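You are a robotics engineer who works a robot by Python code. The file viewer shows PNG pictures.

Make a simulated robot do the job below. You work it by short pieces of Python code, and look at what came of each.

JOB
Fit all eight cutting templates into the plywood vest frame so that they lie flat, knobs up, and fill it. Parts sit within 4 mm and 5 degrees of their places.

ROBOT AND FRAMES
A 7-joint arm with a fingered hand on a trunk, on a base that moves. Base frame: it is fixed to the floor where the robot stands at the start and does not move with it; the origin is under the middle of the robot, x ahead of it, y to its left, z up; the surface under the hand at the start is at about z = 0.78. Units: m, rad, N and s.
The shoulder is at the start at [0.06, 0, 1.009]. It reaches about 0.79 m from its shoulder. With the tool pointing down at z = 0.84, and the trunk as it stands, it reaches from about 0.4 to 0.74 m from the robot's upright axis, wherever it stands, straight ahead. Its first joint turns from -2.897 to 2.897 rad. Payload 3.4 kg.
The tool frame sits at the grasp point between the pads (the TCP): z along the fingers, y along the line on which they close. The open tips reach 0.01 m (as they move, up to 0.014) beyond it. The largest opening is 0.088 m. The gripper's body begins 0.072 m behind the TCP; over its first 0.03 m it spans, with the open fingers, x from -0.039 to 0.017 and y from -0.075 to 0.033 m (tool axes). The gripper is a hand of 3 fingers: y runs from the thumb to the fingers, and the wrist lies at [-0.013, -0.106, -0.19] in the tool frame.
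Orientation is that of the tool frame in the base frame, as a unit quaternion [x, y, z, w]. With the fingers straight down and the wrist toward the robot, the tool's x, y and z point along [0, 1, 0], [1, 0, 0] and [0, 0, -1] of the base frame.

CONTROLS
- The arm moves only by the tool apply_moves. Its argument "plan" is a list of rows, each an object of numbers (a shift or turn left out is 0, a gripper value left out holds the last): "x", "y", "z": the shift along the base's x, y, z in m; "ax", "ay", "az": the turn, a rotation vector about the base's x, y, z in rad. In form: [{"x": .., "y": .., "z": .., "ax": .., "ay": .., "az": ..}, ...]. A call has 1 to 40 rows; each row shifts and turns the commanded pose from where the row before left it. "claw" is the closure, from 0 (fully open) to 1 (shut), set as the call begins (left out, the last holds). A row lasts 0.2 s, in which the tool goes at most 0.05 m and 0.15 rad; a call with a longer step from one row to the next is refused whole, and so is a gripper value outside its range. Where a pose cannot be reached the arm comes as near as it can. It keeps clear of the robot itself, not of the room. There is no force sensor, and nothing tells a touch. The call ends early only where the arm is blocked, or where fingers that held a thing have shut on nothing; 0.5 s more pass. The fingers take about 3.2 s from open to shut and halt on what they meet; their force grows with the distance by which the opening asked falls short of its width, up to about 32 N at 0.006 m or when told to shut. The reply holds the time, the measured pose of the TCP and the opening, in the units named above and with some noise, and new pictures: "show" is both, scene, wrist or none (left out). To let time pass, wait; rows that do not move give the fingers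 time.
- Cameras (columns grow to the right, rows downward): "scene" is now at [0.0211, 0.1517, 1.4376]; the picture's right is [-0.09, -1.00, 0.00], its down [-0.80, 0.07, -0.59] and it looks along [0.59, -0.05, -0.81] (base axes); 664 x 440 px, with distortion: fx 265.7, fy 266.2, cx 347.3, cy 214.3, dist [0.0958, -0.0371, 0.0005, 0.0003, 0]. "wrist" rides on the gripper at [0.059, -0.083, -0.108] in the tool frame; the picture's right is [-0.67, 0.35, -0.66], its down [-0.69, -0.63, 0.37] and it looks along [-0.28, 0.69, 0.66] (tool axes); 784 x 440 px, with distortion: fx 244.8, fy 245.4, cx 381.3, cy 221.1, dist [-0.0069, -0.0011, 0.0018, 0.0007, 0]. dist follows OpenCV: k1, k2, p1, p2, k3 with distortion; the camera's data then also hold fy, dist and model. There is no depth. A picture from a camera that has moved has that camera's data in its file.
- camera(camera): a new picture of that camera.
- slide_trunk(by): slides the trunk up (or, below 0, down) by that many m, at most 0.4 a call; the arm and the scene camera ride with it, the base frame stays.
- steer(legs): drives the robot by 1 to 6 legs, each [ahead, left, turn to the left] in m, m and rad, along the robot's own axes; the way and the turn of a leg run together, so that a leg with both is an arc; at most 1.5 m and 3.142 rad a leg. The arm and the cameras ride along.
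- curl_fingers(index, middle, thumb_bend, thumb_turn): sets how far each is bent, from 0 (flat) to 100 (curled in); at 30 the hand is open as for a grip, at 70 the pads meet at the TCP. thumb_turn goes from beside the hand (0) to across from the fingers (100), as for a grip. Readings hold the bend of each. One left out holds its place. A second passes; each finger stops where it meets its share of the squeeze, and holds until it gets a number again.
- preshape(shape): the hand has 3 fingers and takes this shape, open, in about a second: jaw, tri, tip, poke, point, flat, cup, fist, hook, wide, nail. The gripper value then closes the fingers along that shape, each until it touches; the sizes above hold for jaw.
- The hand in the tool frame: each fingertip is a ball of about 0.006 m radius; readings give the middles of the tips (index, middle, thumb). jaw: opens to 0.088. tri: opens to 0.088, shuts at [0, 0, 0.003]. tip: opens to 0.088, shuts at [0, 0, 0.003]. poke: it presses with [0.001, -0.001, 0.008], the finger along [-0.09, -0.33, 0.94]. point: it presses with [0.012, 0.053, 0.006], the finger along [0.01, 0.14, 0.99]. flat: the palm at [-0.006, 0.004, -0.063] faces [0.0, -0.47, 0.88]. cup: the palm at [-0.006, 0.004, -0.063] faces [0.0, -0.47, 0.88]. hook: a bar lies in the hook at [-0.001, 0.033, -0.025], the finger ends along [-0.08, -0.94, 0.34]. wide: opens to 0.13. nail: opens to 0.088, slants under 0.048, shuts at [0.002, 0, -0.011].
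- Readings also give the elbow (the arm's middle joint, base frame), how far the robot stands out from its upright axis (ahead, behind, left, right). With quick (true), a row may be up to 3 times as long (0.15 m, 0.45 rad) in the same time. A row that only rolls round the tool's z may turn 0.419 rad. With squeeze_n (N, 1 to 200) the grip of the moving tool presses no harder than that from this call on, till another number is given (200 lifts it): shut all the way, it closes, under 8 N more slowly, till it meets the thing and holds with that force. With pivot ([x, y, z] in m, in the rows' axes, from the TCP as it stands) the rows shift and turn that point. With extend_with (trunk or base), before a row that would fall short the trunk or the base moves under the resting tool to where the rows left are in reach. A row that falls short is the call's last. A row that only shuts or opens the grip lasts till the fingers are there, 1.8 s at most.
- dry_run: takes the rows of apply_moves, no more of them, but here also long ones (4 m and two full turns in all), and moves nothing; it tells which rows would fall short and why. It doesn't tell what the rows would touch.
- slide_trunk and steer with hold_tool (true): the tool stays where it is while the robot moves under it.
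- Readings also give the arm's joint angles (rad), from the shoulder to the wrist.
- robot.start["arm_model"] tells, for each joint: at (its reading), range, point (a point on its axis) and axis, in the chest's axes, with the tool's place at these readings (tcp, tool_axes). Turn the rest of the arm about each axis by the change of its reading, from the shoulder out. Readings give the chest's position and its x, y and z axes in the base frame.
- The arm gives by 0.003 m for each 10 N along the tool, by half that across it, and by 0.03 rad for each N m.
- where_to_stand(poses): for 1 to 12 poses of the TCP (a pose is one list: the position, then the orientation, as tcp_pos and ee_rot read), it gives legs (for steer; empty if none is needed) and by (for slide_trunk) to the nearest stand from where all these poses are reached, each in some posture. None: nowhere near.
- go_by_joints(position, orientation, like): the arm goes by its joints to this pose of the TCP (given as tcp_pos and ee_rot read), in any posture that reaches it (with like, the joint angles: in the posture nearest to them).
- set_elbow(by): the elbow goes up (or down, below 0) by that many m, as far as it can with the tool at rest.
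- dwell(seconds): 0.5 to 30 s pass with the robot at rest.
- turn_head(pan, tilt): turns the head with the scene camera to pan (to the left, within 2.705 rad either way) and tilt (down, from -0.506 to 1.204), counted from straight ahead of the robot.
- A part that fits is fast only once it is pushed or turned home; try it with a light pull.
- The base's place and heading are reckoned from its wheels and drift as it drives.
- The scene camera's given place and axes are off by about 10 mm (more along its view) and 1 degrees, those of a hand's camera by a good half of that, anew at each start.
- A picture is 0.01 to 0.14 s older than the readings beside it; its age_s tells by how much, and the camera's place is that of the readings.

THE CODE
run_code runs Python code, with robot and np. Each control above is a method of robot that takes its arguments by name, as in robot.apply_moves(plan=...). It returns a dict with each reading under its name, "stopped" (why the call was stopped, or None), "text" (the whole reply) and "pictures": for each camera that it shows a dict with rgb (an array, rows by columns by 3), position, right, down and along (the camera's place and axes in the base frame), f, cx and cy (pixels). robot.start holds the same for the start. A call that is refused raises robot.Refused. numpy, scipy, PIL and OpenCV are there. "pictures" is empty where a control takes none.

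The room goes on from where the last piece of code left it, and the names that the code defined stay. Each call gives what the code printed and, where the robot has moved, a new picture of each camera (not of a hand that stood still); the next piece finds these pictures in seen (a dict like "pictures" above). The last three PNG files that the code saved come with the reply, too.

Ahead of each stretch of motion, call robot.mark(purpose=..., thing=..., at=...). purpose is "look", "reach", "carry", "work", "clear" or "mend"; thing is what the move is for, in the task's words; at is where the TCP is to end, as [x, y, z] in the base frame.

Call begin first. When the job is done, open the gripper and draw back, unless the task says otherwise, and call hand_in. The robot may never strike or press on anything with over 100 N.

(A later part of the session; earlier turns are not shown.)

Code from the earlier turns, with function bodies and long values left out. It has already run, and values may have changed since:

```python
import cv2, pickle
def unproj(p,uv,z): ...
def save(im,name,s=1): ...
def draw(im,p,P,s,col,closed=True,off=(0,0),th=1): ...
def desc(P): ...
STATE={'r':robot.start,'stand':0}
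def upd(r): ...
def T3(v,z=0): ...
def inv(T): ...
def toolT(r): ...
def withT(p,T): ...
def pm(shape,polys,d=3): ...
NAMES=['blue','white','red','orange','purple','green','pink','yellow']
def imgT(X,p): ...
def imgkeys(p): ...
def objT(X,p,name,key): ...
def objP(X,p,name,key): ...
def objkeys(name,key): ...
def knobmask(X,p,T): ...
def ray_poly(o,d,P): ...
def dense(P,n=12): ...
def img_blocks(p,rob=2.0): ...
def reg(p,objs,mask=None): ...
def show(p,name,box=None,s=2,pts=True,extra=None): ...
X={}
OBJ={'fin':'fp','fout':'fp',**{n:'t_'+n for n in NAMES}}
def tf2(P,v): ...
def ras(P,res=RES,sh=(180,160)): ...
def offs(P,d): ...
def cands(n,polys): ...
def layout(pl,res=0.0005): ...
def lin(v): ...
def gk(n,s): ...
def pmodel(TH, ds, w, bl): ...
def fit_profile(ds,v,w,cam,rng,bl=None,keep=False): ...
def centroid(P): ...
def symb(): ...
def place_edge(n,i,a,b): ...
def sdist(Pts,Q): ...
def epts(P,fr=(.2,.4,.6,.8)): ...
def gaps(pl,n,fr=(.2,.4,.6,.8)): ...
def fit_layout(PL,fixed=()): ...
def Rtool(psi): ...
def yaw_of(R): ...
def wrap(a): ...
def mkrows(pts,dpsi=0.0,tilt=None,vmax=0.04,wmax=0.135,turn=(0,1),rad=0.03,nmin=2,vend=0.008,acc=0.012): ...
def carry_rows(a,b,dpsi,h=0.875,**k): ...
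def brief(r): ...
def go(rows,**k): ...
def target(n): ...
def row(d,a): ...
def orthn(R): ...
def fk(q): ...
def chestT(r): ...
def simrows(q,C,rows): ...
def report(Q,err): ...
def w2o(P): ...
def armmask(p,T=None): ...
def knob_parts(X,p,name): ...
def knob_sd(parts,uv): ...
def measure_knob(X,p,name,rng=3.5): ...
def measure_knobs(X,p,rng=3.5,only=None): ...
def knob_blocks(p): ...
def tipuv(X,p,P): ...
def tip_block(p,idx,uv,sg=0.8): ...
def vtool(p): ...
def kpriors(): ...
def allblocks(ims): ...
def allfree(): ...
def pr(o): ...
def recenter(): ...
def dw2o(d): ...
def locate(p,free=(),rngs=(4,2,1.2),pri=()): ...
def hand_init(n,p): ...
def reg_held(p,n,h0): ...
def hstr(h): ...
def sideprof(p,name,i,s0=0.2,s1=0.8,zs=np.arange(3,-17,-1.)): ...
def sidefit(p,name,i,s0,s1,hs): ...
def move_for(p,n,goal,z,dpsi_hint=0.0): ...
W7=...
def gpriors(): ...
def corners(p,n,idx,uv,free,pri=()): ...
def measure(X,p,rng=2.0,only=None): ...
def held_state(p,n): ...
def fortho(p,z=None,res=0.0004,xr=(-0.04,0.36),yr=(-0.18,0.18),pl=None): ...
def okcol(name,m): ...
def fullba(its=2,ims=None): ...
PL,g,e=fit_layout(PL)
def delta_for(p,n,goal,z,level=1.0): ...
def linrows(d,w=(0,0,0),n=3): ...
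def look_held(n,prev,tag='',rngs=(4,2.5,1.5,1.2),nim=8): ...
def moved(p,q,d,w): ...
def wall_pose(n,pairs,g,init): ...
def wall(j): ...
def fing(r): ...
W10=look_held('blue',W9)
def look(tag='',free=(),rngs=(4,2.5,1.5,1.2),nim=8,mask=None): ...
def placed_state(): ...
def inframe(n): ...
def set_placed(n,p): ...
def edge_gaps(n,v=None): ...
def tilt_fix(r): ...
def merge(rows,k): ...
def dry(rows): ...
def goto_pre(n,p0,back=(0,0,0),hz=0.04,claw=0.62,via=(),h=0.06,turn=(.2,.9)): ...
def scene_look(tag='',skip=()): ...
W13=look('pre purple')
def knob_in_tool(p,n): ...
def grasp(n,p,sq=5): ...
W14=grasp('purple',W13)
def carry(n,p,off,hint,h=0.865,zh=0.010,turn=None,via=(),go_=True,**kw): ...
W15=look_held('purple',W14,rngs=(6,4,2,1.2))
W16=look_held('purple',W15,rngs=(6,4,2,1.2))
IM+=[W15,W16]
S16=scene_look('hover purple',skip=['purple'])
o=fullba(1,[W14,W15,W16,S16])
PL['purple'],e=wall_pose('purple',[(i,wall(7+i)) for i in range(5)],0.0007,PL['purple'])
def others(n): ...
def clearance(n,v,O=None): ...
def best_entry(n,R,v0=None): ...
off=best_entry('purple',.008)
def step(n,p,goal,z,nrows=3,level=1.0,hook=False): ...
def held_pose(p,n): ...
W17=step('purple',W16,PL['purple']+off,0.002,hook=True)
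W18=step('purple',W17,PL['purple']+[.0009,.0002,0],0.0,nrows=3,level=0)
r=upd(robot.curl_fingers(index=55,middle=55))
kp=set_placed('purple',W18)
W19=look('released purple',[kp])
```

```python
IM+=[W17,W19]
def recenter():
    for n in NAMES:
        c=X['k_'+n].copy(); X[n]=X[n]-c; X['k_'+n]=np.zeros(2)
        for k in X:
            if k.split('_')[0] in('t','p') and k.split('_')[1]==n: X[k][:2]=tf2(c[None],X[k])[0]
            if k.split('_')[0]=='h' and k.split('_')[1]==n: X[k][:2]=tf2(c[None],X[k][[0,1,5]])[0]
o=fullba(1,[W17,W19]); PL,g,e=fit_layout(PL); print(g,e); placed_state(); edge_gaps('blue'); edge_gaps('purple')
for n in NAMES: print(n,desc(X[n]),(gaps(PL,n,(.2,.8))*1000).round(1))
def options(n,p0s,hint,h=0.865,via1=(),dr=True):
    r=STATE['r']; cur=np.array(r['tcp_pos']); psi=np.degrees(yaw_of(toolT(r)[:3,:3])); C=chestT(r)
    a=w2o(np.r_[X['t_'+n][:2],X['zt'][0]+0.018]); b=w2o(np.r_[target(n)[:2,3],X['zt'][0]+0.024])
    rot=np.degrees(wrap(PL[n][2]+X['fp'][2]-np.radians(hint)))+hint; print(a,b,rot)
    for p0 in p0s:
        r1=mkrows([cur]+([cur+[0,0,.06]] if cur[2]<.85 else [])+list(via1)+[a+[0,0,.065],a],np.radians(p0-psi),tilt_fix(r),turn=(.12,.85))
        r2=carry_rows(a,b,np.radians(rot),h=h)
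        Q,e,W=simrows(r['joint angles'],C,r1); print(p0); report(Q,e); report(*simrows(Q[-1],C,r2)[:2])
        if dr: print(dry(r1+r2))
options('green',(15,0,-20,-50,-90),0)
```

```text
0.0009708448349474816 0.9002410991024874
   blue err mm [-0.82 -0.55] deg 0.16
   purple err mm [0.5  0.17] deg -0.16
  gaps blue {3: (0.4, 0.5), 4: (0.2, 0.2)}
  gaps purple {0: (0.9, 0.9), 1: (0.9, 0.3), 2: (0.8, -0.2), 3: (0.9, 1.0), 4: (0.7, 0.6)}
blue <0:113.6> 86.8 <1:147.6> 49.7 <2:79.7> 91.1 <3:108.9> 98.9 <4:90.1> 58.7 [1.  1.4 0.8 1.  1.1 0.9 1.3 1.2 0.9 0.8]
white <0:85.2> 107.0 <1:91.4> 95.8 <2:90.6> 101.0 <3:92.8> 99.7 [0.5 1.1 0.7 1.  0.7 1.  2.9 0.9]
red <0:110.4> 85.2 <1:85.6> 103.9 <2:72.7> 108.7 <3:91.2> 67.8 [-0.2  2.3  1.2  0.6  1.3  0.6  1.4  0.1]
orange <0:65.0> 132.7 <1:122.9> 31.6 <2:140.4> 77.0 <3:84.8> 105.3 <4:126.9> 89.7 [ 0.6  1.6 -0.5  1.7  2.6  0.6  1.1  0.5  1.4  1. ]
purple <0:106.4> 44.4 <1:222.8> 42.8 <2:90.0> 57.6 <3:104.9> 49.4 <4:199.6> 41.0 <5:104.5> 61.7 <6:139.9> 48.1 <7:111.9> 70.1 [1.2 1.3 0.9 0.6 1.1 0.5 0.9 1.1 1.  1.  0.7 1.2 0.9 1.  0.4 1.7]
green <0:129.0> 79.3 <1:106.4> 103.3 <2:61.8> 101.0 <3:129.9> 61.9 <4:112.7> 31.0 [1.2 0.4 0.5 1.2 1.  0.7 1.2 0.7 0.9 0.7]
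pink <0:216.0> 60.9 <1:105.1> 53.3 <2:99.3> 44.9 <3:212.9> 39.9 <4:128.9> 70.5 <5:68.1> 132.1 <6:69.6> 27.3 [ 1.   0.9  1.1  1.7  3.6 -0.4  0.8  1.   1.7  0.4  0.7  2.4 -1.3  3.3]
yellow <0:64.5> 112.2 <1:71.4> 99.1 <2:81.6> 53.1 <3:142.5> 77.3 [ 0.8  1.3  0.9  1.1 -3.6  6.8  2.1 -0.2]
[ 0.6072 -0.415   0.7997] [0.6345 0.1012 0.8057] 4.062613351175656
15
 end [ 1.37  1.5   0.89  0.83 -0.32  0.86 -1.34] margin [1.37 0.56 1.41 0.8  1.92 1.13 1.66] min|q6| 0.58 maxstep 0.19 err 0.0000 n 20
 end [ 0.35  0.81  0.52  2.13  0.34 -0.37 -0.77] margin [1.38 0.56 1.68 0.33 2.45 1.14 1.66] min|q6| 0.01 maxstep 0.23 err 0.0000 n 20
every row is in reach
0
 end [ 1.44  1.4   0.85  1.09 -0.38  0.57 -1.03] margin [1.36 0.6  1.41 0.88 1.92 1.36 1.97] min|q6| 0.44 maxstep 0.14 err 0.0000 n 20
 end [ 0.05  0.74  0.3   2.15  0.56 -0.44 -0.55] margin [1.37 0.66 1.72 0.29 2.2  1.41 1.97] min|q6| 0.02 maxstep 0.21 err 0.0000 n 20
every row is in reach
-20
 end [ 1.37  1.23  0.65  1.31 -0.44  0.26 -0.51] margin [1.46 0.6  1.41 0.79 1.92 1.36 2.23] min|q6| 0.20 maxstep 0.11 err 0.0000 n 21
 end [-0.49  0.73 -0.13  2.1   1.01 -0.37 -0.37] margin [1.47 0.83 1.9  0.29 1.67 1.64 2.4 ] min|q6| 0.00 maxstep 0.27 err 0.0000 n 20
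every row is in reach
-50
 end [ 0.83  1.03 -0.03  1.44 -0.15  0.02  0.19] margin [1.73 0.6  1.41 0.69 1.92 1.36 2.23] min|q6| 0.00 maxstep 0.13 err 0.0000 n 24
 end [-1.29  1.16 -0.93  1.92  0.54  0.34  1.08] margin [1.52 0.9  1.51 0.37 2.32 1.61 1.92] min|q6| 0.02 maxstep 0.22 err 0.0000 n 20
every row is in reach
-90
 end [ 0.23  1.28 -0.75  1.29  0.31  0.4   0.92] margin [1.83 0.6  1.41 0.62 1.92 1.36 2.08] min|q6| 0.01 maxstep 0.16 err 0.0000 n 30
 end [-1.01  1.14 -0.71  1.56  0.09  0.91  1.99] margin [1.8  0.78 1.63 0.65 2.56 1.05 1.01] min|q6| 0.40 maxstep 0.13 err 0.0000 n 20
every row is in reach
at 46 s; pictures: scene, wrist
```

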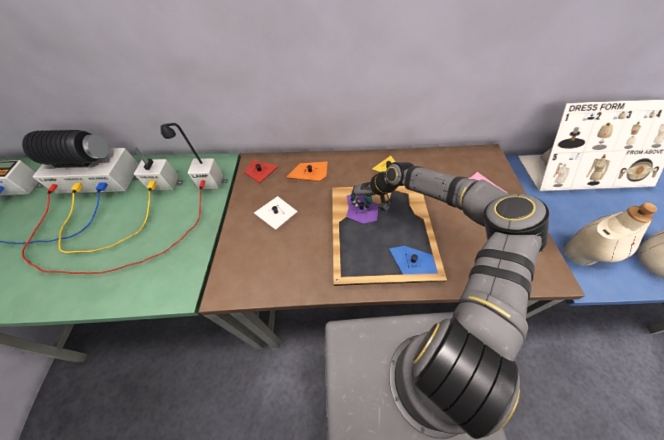

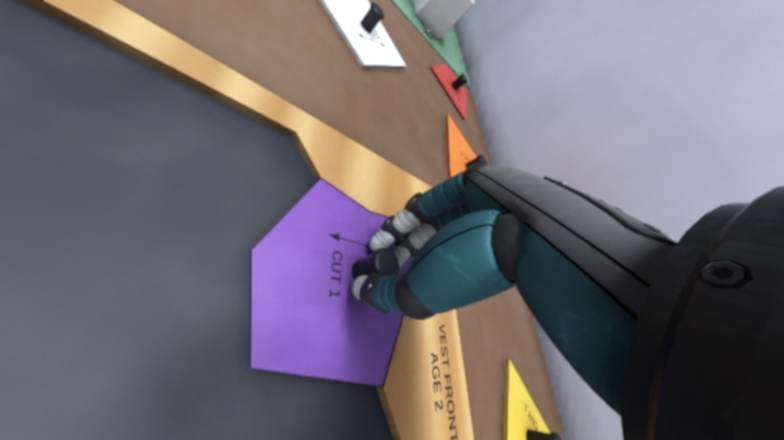

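```python
def ydir(): return toolT(STATE['r'])[:3,1]*[1,1,0]
r=upd(robot.apply_moves(plan=linrows(-0.0015*ydir(),n=2),claw=0.62)); fing(r)
r=goto_pre('green',12,turn=(.12,.85))
W20=look('pre green'); IM.append(W20); S20=scene_look('pre green')
o=fullba(1,[W20,S20]); print(o[:2],X['ext_wrist'],X['zt'])
print(desc(X['green'])); print(desc(X['pink'])); print(knob_in_tool(W20,'green'))
show(W20,'a.png',(100,0,640,440),2.4); show(S20,'b.png',(230,140,560,300),4)
```

```text
47.2 [55.0, 55.0, 55.0, 100.0] [[0.0052, 0.0225, 0.0044], [-0.0099, 0.0218, 0.0029], [-0.0005, -0.0241, 0.003]] 0.0319 [0.735, 0.0643, 0.8043]
 end [ 1.44  1.39  0.93  0.98 -0.36  0.82 -1.22] margin [1.36 0.6  1.41 0.9  1.92 1.17 1.79] min|q6| 0.53 maxstep 0.17 err 0.0000 n 19
every row is in reach
{'clock': 51.8, 'tcp_pos': [0.6075, -0.4126, 0.8424], 'ee_rot': [0.631, 0.776, -0.003, -0.001], 'grip_width': 0.0319, 'bend': [55.0, 55.0, 55.0, 100.0], 'fingertips': [[0.0052, 0.0225, 0.0044], [-0.0099, 0.0218, 0.0029], [-0.0005, -0.0241, 0.003]], 'joint angles': [1.511, 1.511, 1.182, 0.988, -0.723, 0.883, -1.059], 'elbow': [0.2707, -0.2552, 1.1111], 'robot x, y, heading': [0.1667, -0.0006, 0.004], 'chest position': [0.1635, 0.0001, 1.1085]} yaw 11.77
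fit (np.float64(24.22156222631418), 61) pose noise [ 0.0007  0.0012 -0.0008 -0.0002 -0.0011 -0.0001] {'green': 43, 'pink': 12}
scene (np.float64(40.22317839480342), 148) [-0.0003 -0.0002 -0.     -0.0002  0.     -0.0001]
(np.float64(775.8894757223935), 4343) [ 0.0022  0.0007  0.0022 -0.0012 -0.009  -0.0057] [0.7818]
<0:129.0> 79.3 <1:106.5> 103.2 <2:61.9> 100.9 <3:129.9> 61.9 <4:112.8> 31.0
<0:215.4> 61.6 <1:104.9> 53.6 <2:98.1> 43.8 <3:214.5> 41.6 <4:128.6> 69.6 <5:68.4> 131.4 <6:70.0> 26.3
[-0.0001  0.0022  0.0594]
at 52 s; pictures: scene, wrist, a.png, b.png
```

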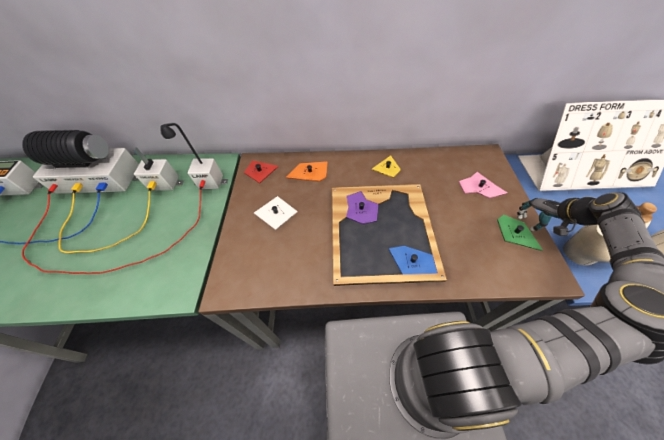

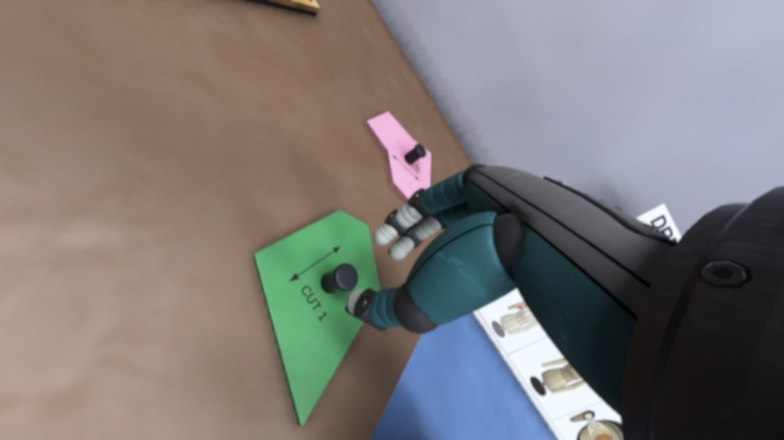

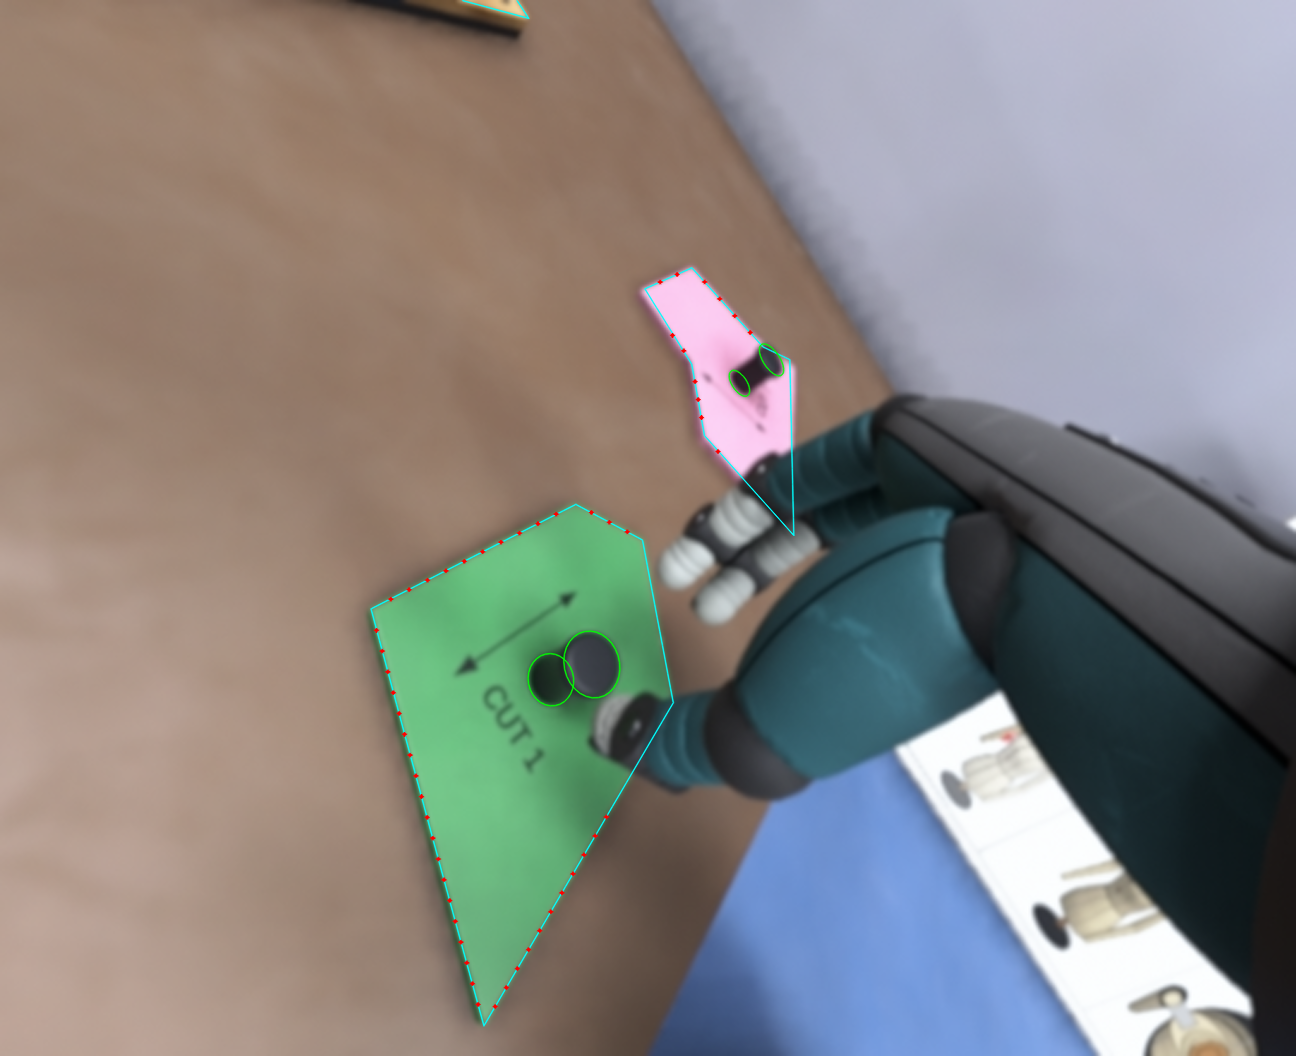

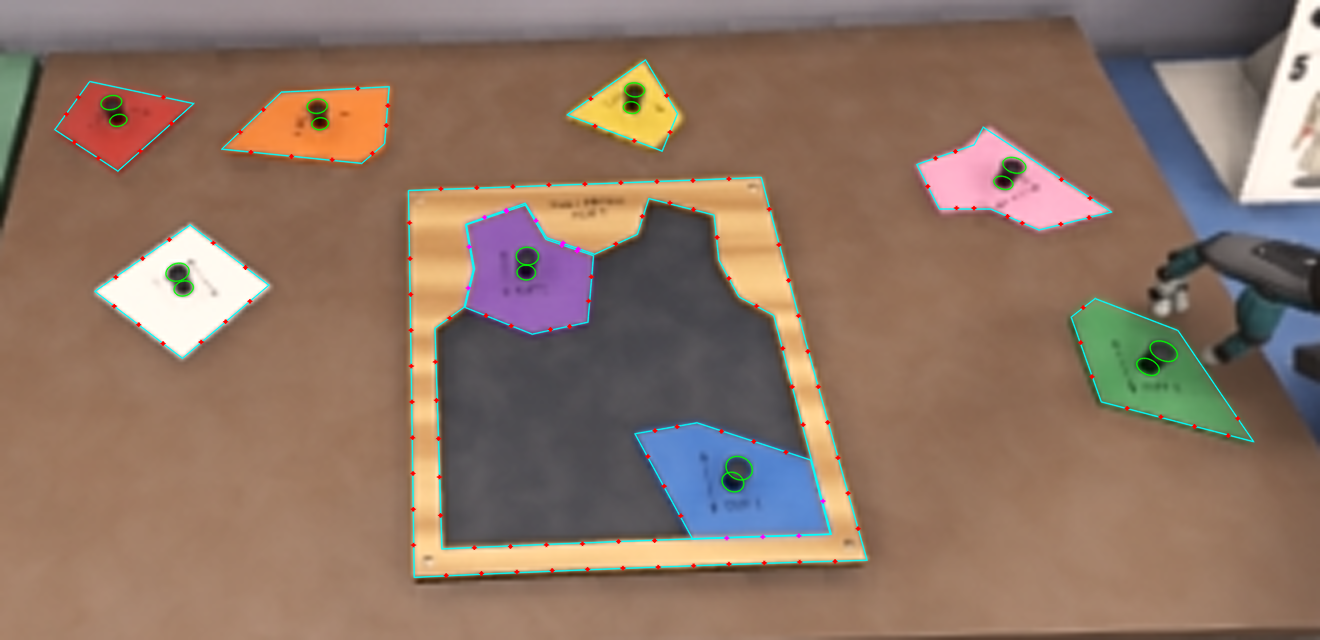

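```python
W21=grasp('green',W20); IM.append(W21)
def pedge(m,i):
    P=tf2(X[m],inframe(m)); return P[(i+1)%len(P)],P[i]
for g in (0.0002,0.0006): 
    v,e=wall_pose('green',[(0,wall(13)),(4,wall(12)),(3,pedge('purple',5))],g,PL['green']); print(v,e.round(2))
print(PL['green']); PL['green']=v
off=best_entry('green',.004)
rows=carry('green',W21,off,0,go_=False)
```

```text
descend [ 0.0018  0.0009 -0.0409]
54.8 [66.0, 69.0, 63.0, 100.0] [[0.0048, 0.0074, 0.0042], [-0.0093, 0.0076, 0.0039], [0.0002, -0.0148, 0.0031]] 0.0066 [0.6077, -0.4132, 0.8009]
(np.float64(24.458463067380432), 74) before xyz [  0.   -0.5 -18.5] tilt [0. 0.] yaw -11.64
 hand: xyz [ -1.46  -0.91 -18.28] tilt [-0.   -0.52] yaw -9.92
[0.1454 0.0949 0.114 ] [ 0.64  0.26 -0.43 -0.43  0.4   0.36]
[0.145  0.0946 0.1149] [ 0.48  0.17 -0.32 -0.29  0.27  0.28]
[0.1443 0.0948 0.105 ]
entry [ 2.78 -3.35 -2.18]
to [0.6319 0.1008 0.8236] 2.9741744164074393
 end [ 0.05  0.66  0.24  2.17  0.17 -0.32 -0.34] margin [1.27 0.46 1.41 0.31 2.14 1.15 1.88] min|q6| 0.03 maxstep 0.23 err 0.0000 n 20
every row is in reach
at 55 s; pictures: scene, wrist
```

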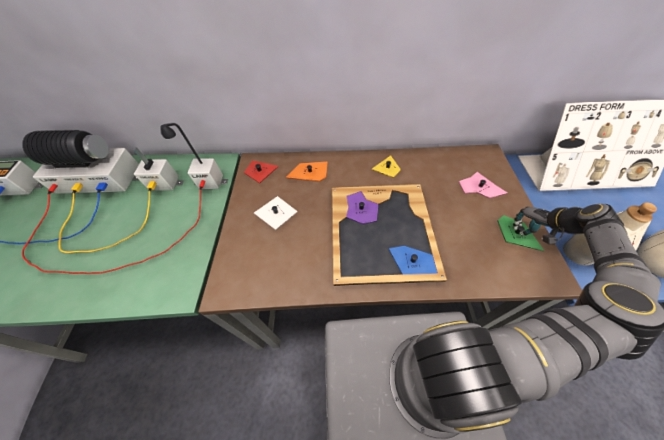

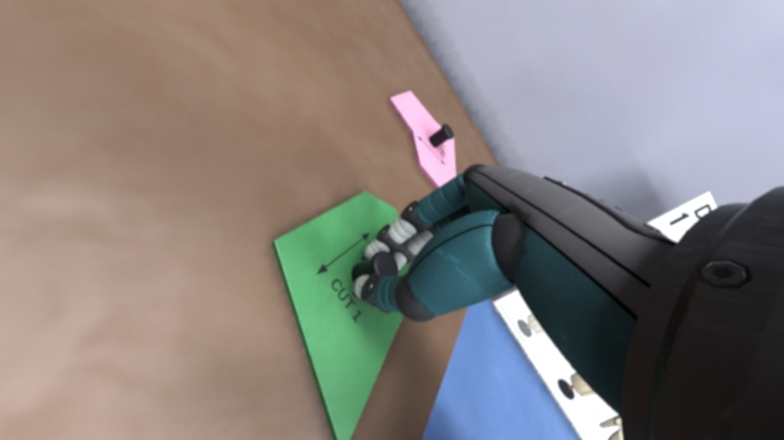

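```python
r=carry('green',W21,off,0,zh=0.008)
W22=look_held('green',W21,rngs=(6,4,2,1.2)); edge_gaps('green',held_pose(W22,'green'))
show(W22,'a.png',(0,0,640,440),2.2)
```

```text
to [0.6319 0.1008 0.8216] 2.9741744164074393
 end [ 0.05  0.67  0.24  2.17  0.17 -0.33 -0.34] margin [1.27 0.46 1.41 0.31 2.14 1.15 1.88] min|q6| 0.03 maxstep 0.23 err 0.0000 n 20
every row is in reach
{'clock': 59.4, 'tcp_pos': [0.6326, 0.1008, 0.8217], 'ee_rot': [0.609, 0.793, -0.001, 0.0], 'grip_width': 0.0074, 'bend': [67.0, 69.0, 63.0, 100.0], 'fingertips': [[0.0064, 0.0081, 0.0038], [-0.0093, 0.0076, 0.0039], [0.0001, -0.0137, 0.0019]], 'joint angles': [-0.084, 0.651, 0.105, 2.171, -0.005, -0.319, -0.106], 'elbow': [0.4109, 0.0207, 1.2942], 'robot x, y, heading': [0.1667, -0.0006, 0.004], 'chest position': [0.1638, 0.0017, 1.109]} yaw 14.95
fit (np.float64(66.3226080458534), 197) pose noise [ 0.0001 -0.0002 -0.0001 -0.0006 -0.      0.0003] {'fin': 42, 'fout': 63, 'white': 11, 'red': 2, 'orange': 21, 'green': 44, 'pink': 2}
 hand: xyz [ -1.3   -0.94 -18.07] tilt [-1.56  0.42] yaw -9.03
green err mm [-3.81 -1.98] deg 1.06 z above floor 15.65 normal deg [0.16 1.72] corner z [14.2 14.4 17.5 16.5 14.8]
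  gaps green {0: (2.2, 3.3), 3: (3.3, 4.2), 4: (4.1, 2.9)}
at 59 s; pictures: scene, wrist, a.png
```

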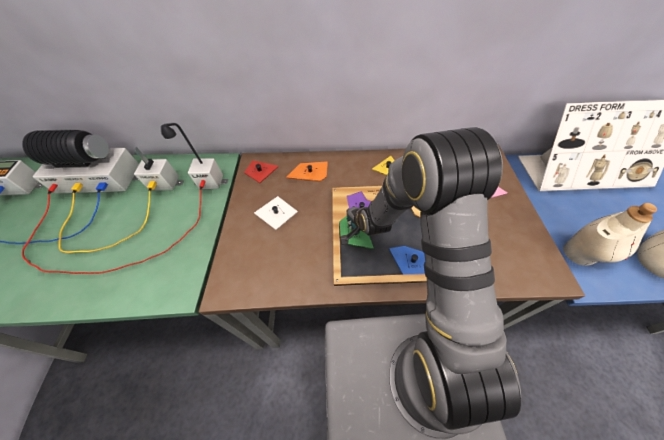

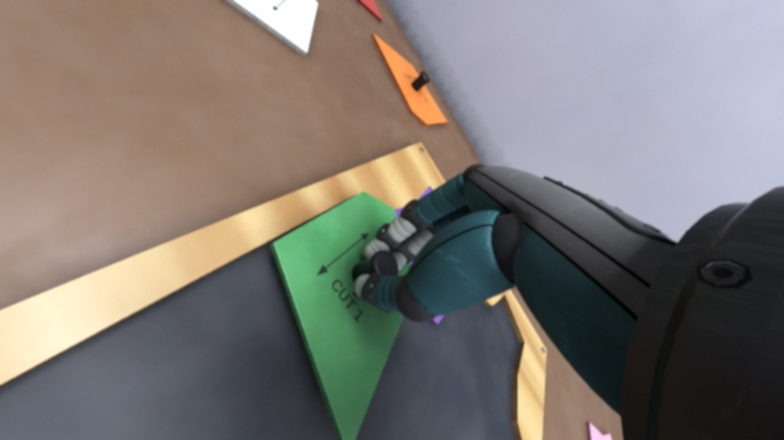

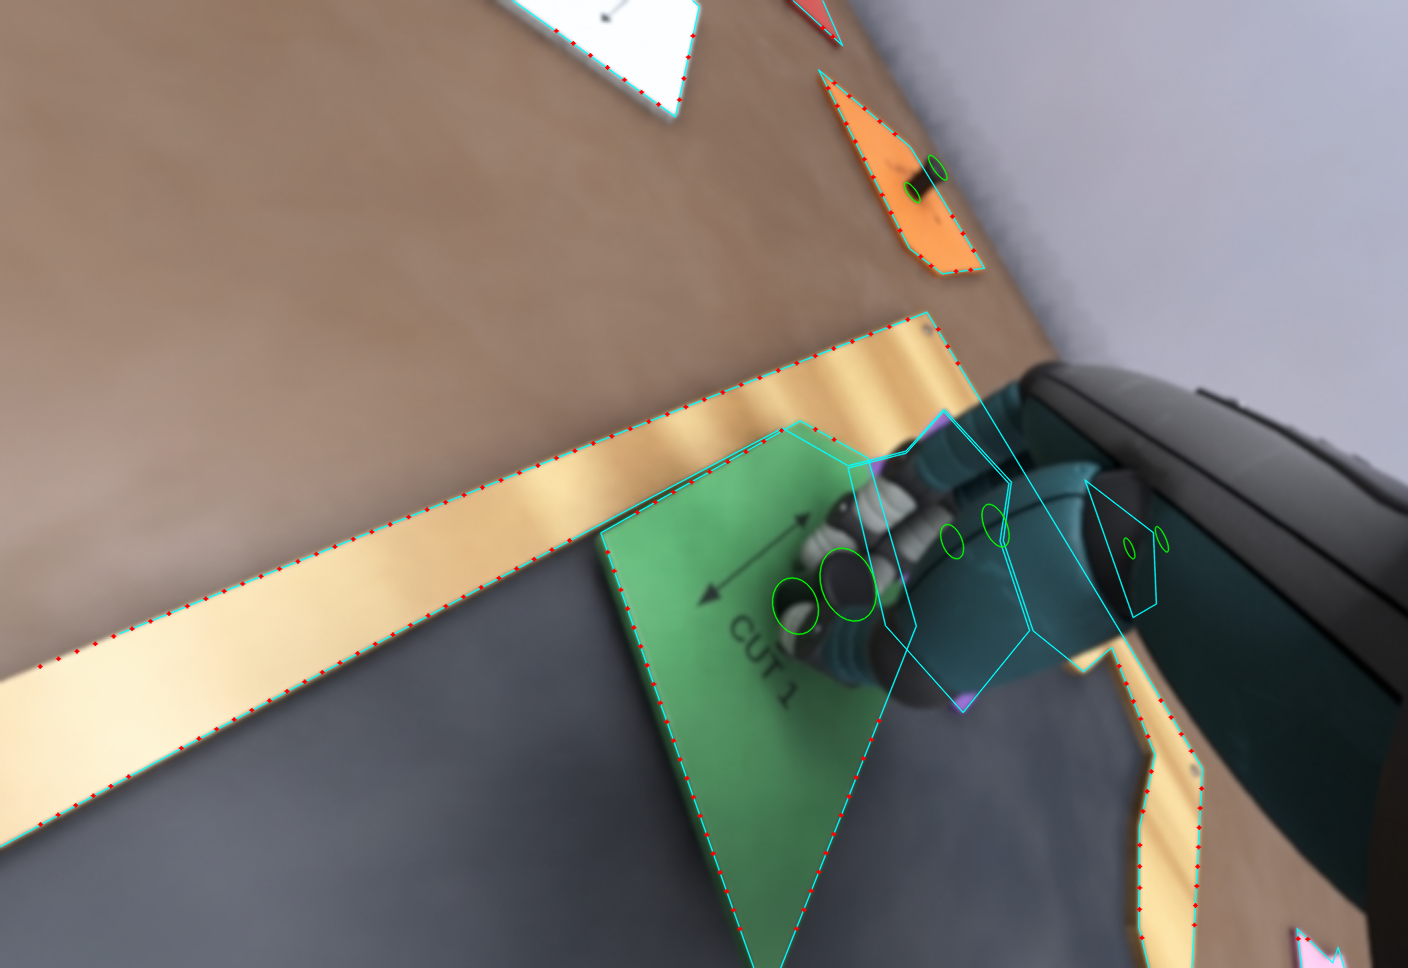

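```python
IM.append(W22); o=fullba(1,[W21,W22])
PL['green'],e=wall_pose('green',[(0,wall(13)),(4,wall(12)),(3,pedge('purple',5))],.0004,PL['green']); print(PL['green'],e.round(2)); held_state(W22,'green')
def seat(n,p,off,goal,z=0.0,zin=0.0025):
    d1,w=delta_for(p,n,goal+off,zin); d2,w=delta_for(p,n,goal,z)
    assert np.linalg.norm(d2)<0.035 and np.linalg.norm(w)<0.25
    r=upd(robot.apply_moves(plan=linrows(d1*[1,1,.4],w,2)+linrows(d1*[0,0,.6],n=2)+linrows(d2-d1,n=3))); fing(r)
    q=look_held(n,p); moved(p,q,d2,w); edge_gaps(n,held_pose(q,n)); return q
W23=seat('green',W22,off,PL['green']+[.0003,.0004,0])
show(W23,'a.png',(150,60,560,440),3,pts=False)
```

```text
[0.1452 0.0948 0.1135] [ 0.54  0.22 -0.37 -0.36  0.34  0.3 ]
green err mm [-4.03 -2.11] deg 1.10 z above floor 15.48 normal deg [0.11 1.76] corner z [14.  14.2 17.3 16.4 14.7]
61.1 [67.0, 69.0, 63.0, 100.0] [[0.0064, 0.0081, 0.0038], [-0.0084, 0.0068, 0.0026], [0.0004, -0.0142, 0.0024]] 0.0074 [0.6375, 0.1018, 0.8059]
fit (np.float64(31.36779413650679), 179) pose noise [ 0.0002  0.0012 -0.0001  0.0006  0.0004  0.0016] {'fin': 36, 'fout': 59, 'white': 9, 'orange': 21, 'purple': 1, 'green': 41}
 hand: xyz [ -1.53  -0.05 -16.44] tilt [-1.69  0.22] yaw -8.83
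green err mm [-0.74  1.01] deg 0.18 z above floor 1.51 normal deg [-0.13 -0.09] corner z [1.7 1.5 1.3 1.5 1.7]
 asked [  4.37   1.81 -15.45] [ 1.75 -0.18 -1.1 ] got [  3.84   1.71 -15.6 ] [ 1.89 -0.08 -1.14] read [  4.9   1.  -15.8]
  gaps green {0: (-0.2, -0.3), 3: (1.8, 1.6), 4: (-0.1, 0.0)}
at 61 s; pictures: scene, wrist, a.png
```

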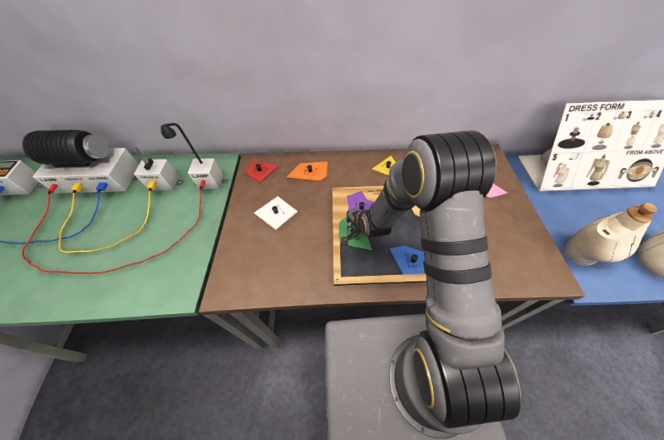

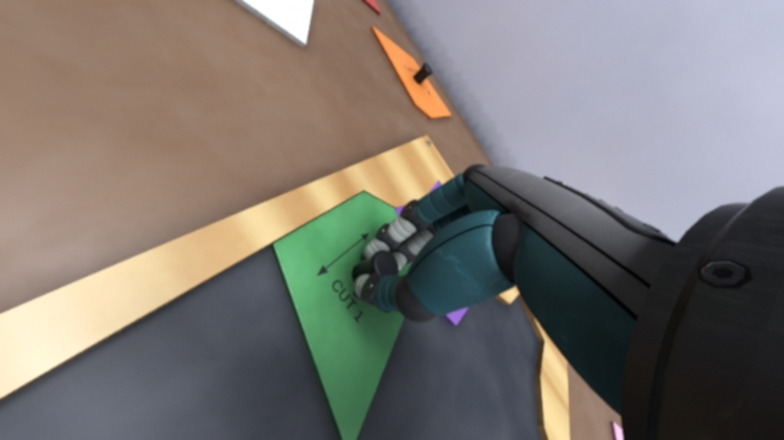

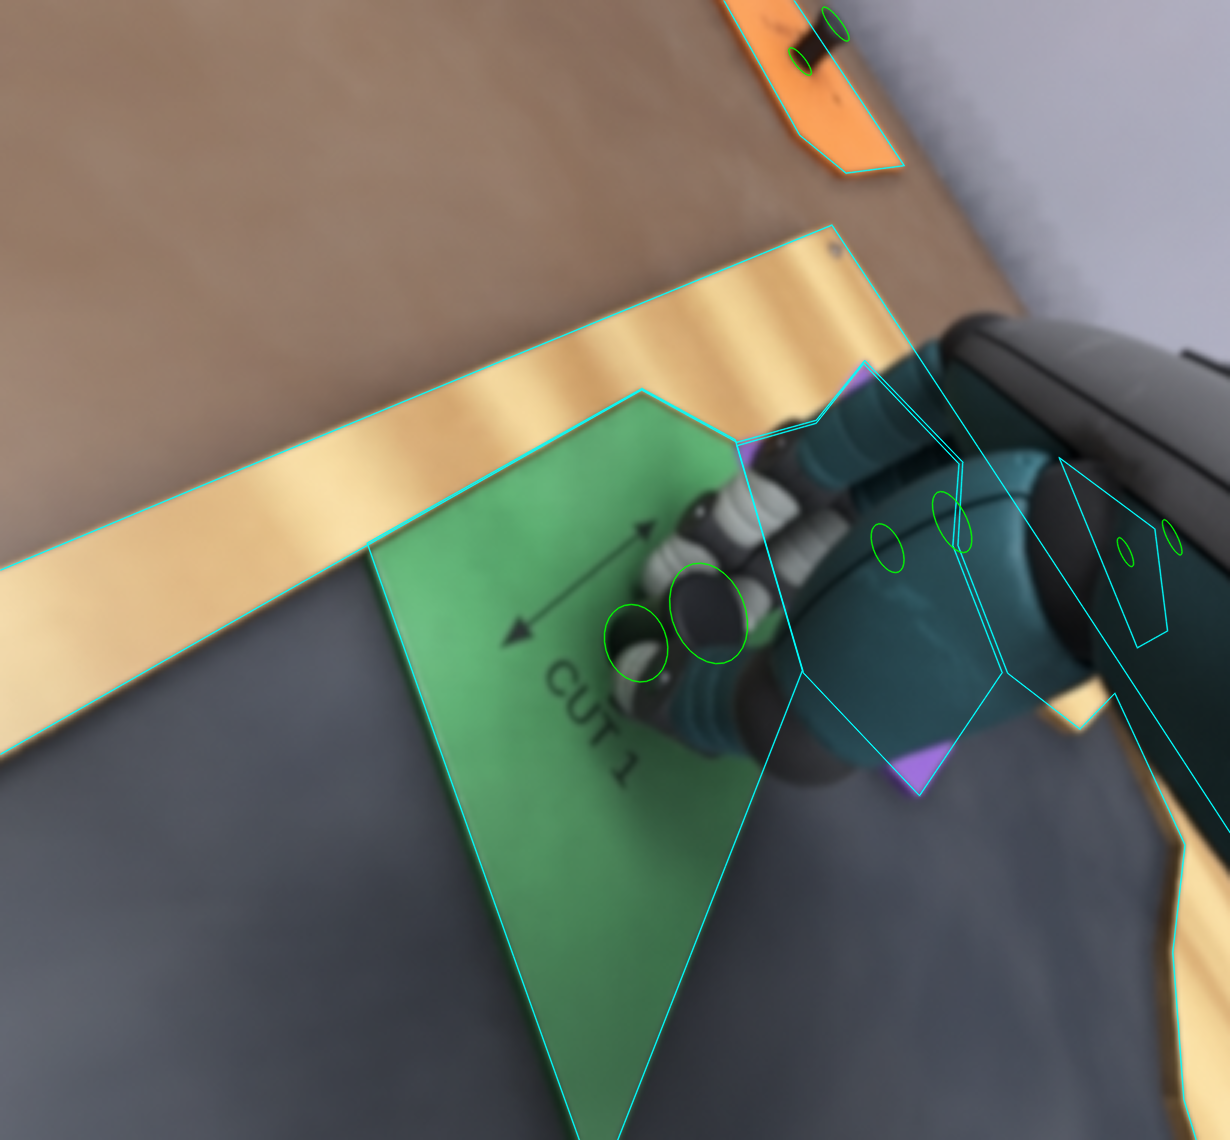

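```python
def release(n,p,first='fingers'):
    robot.mark(purpose='clear',thing=n+' cutting template',at=[float(x) for x in np.array(STATE['r']['tcp_pos'])+[0,0,.06]])
    r=upd(robot.curl_fingers(index=55,middle=55) if first=='fingers' else robot.curl_fingers(thumb_bend=55)); fing(r)
    kp=set_placed(n,p); q=look('released '+n,[kp]); placed_state(); edge_gaps(n); return q
W24=release('green',W23); IM.append(W24)
save(W24['rgb'][120:440,230:540],'b.png',3.5)
```

```text
63.4 [55.0, 56.0, 63.0, 100.0] [[0.0061, 0.0209, 0.0036], [-0.01, 0.0214, 0.0044], [-0.0009, -0.0167, 0.0031]] 0.0227 [0.6374, 0.1016, 0.8057]
fit (np.float64(25.755221348998862), 190) pose noise [ 0.0001  0.0012 -0.0002  0.0006  0.0001  0.0016] {'fin': 48, 'fout': 59, 'white': 9, 'orange': 21, 'green': 44}
   blue err mm [-0.84 -0.57] deg 0.08
   purple err mm [0.42 0.31] deg -0.28
   green err mm [-0.43 -0.04] deg 0.07
  gaps green {0: (0.9, 0.7), 3: (1.1, 1.1), 4: (0.4, 0.4)}
at 63 s; pictures: scene, wrist, b.png
```

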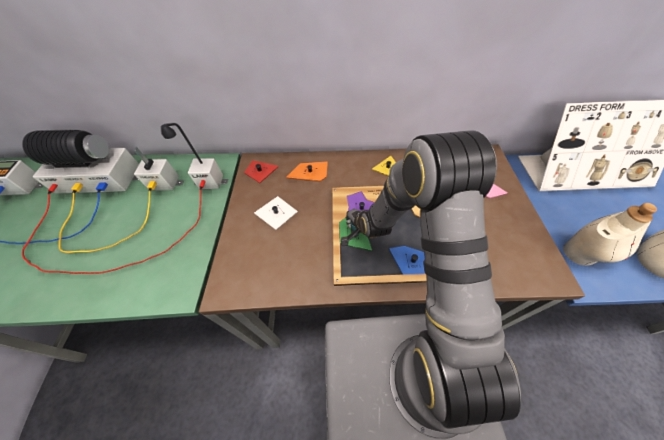

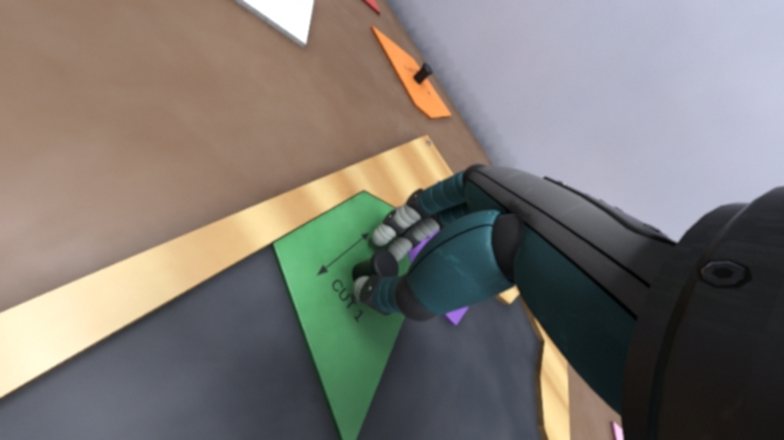

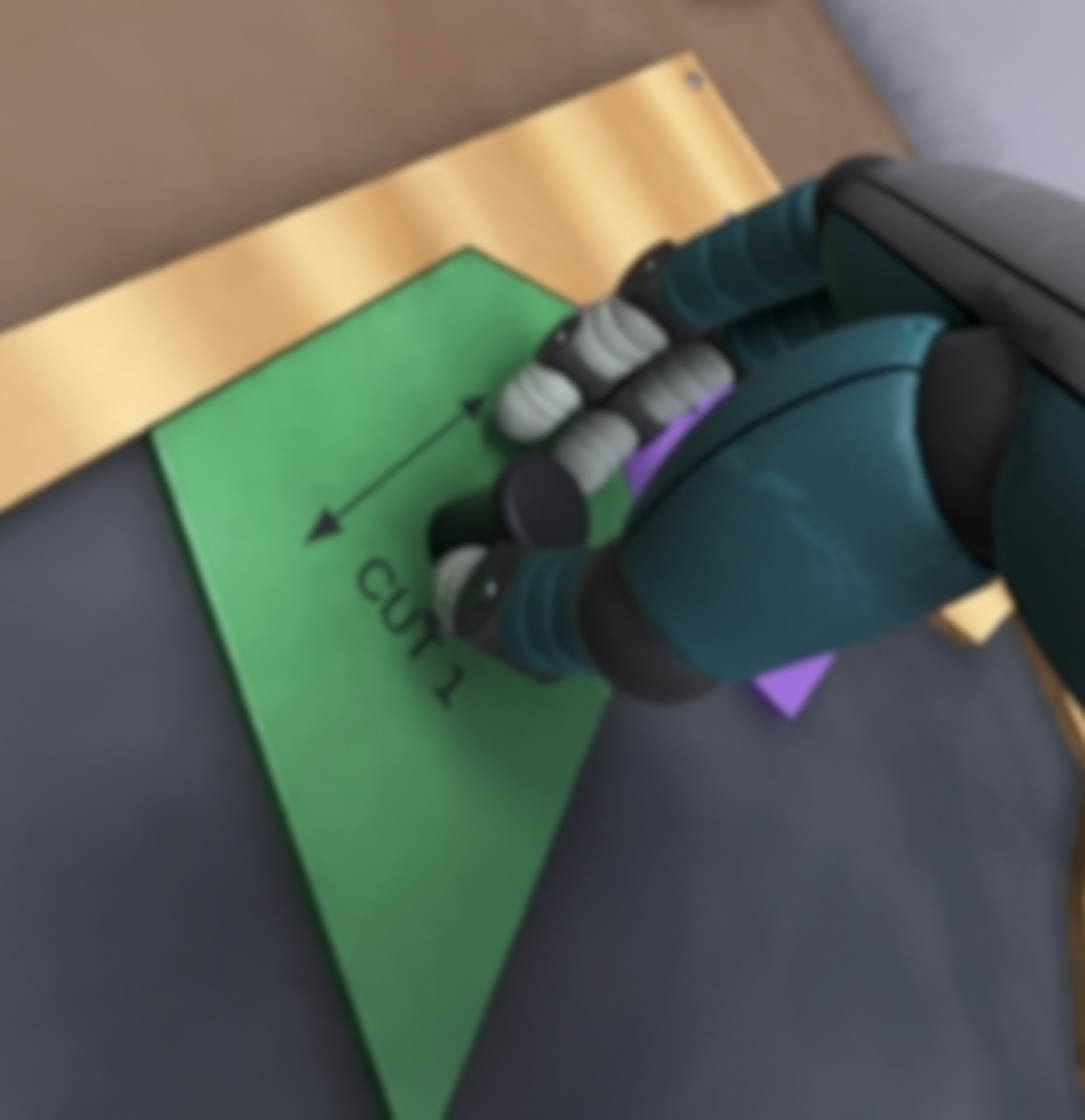

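```python
def plate_view(p,name,box):
    q=withT(p,imgT(X,p)); x0,y0,x1,y1=box; s=4
    im=cv2.resize(np.clip((p['rgbf'][y0:y1,x0:x1]/255)**0.6*255,0,255).astype(np.uint8),None,fx=s,fy=s,interpolation=cv2.INTER_CUBIC)
    for z,c in ((0.95,(255,0,0)),(0.90,(0,255,0)),(0.85,(0,0,255)),(0.80,(255,255,0))):
        draw(im,q,np.c_[np.full(20,0.34),np.linspace(-0.12,0.05,20),np.full(20,z)],s,c,False,(x0,y0))
    save(im,name)
plate_view(W13,'a.png',(420,180,784,440)); plate_view(W10,'b.png',(420,140,784,440)); plate_view(W7,'c.png',(420,180,784,440))
qs=withT(S20,imgT(X,S20))
for z in (0.9,0.93,0.95): print(unproj(qs,[[327,321],[465,313]],z))
for n in ['yellow','orange','red','pink']:
    print(n,X['t_'+n],robot.where_to_stand(poses=[[float(x) for x in X['t_'+n][:2]]+[0.80]+[0.7071,0.7071,0,0]])['text'])
```

```text
[[ 0.3494  0.1844  0.9   ]
 [ 0.345  -0.1239  0.9   ]]
[[ 0.342   0.1828  0.93  ]
 [ 0.3378 -0.1108  0.93  ]]
[[ 0.337   0.1817  0.95  ]
 [ 0.333  -0.102   0.95  ]]
yellow [ 0.9274 -0.0618  0.    ] legs: [[0.15, -0.075, 0.0]]
by: 0.0
orange [0.9296 0.2389 0.    ] legs: [[0.225, 0.0, 0.0]]
by: 0.0
red [0.9477 0.4293 0.    ] legs: [[0.225, 0.225, 0.0]]
by: 0.0
pink [ 0.8035 -0.3762  0.    ] legs: [[0.15, -0.15, 0.0]]
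by: 0.0
at 63 s; pictures: scene, wrist, a.png, b.png, c.png
```

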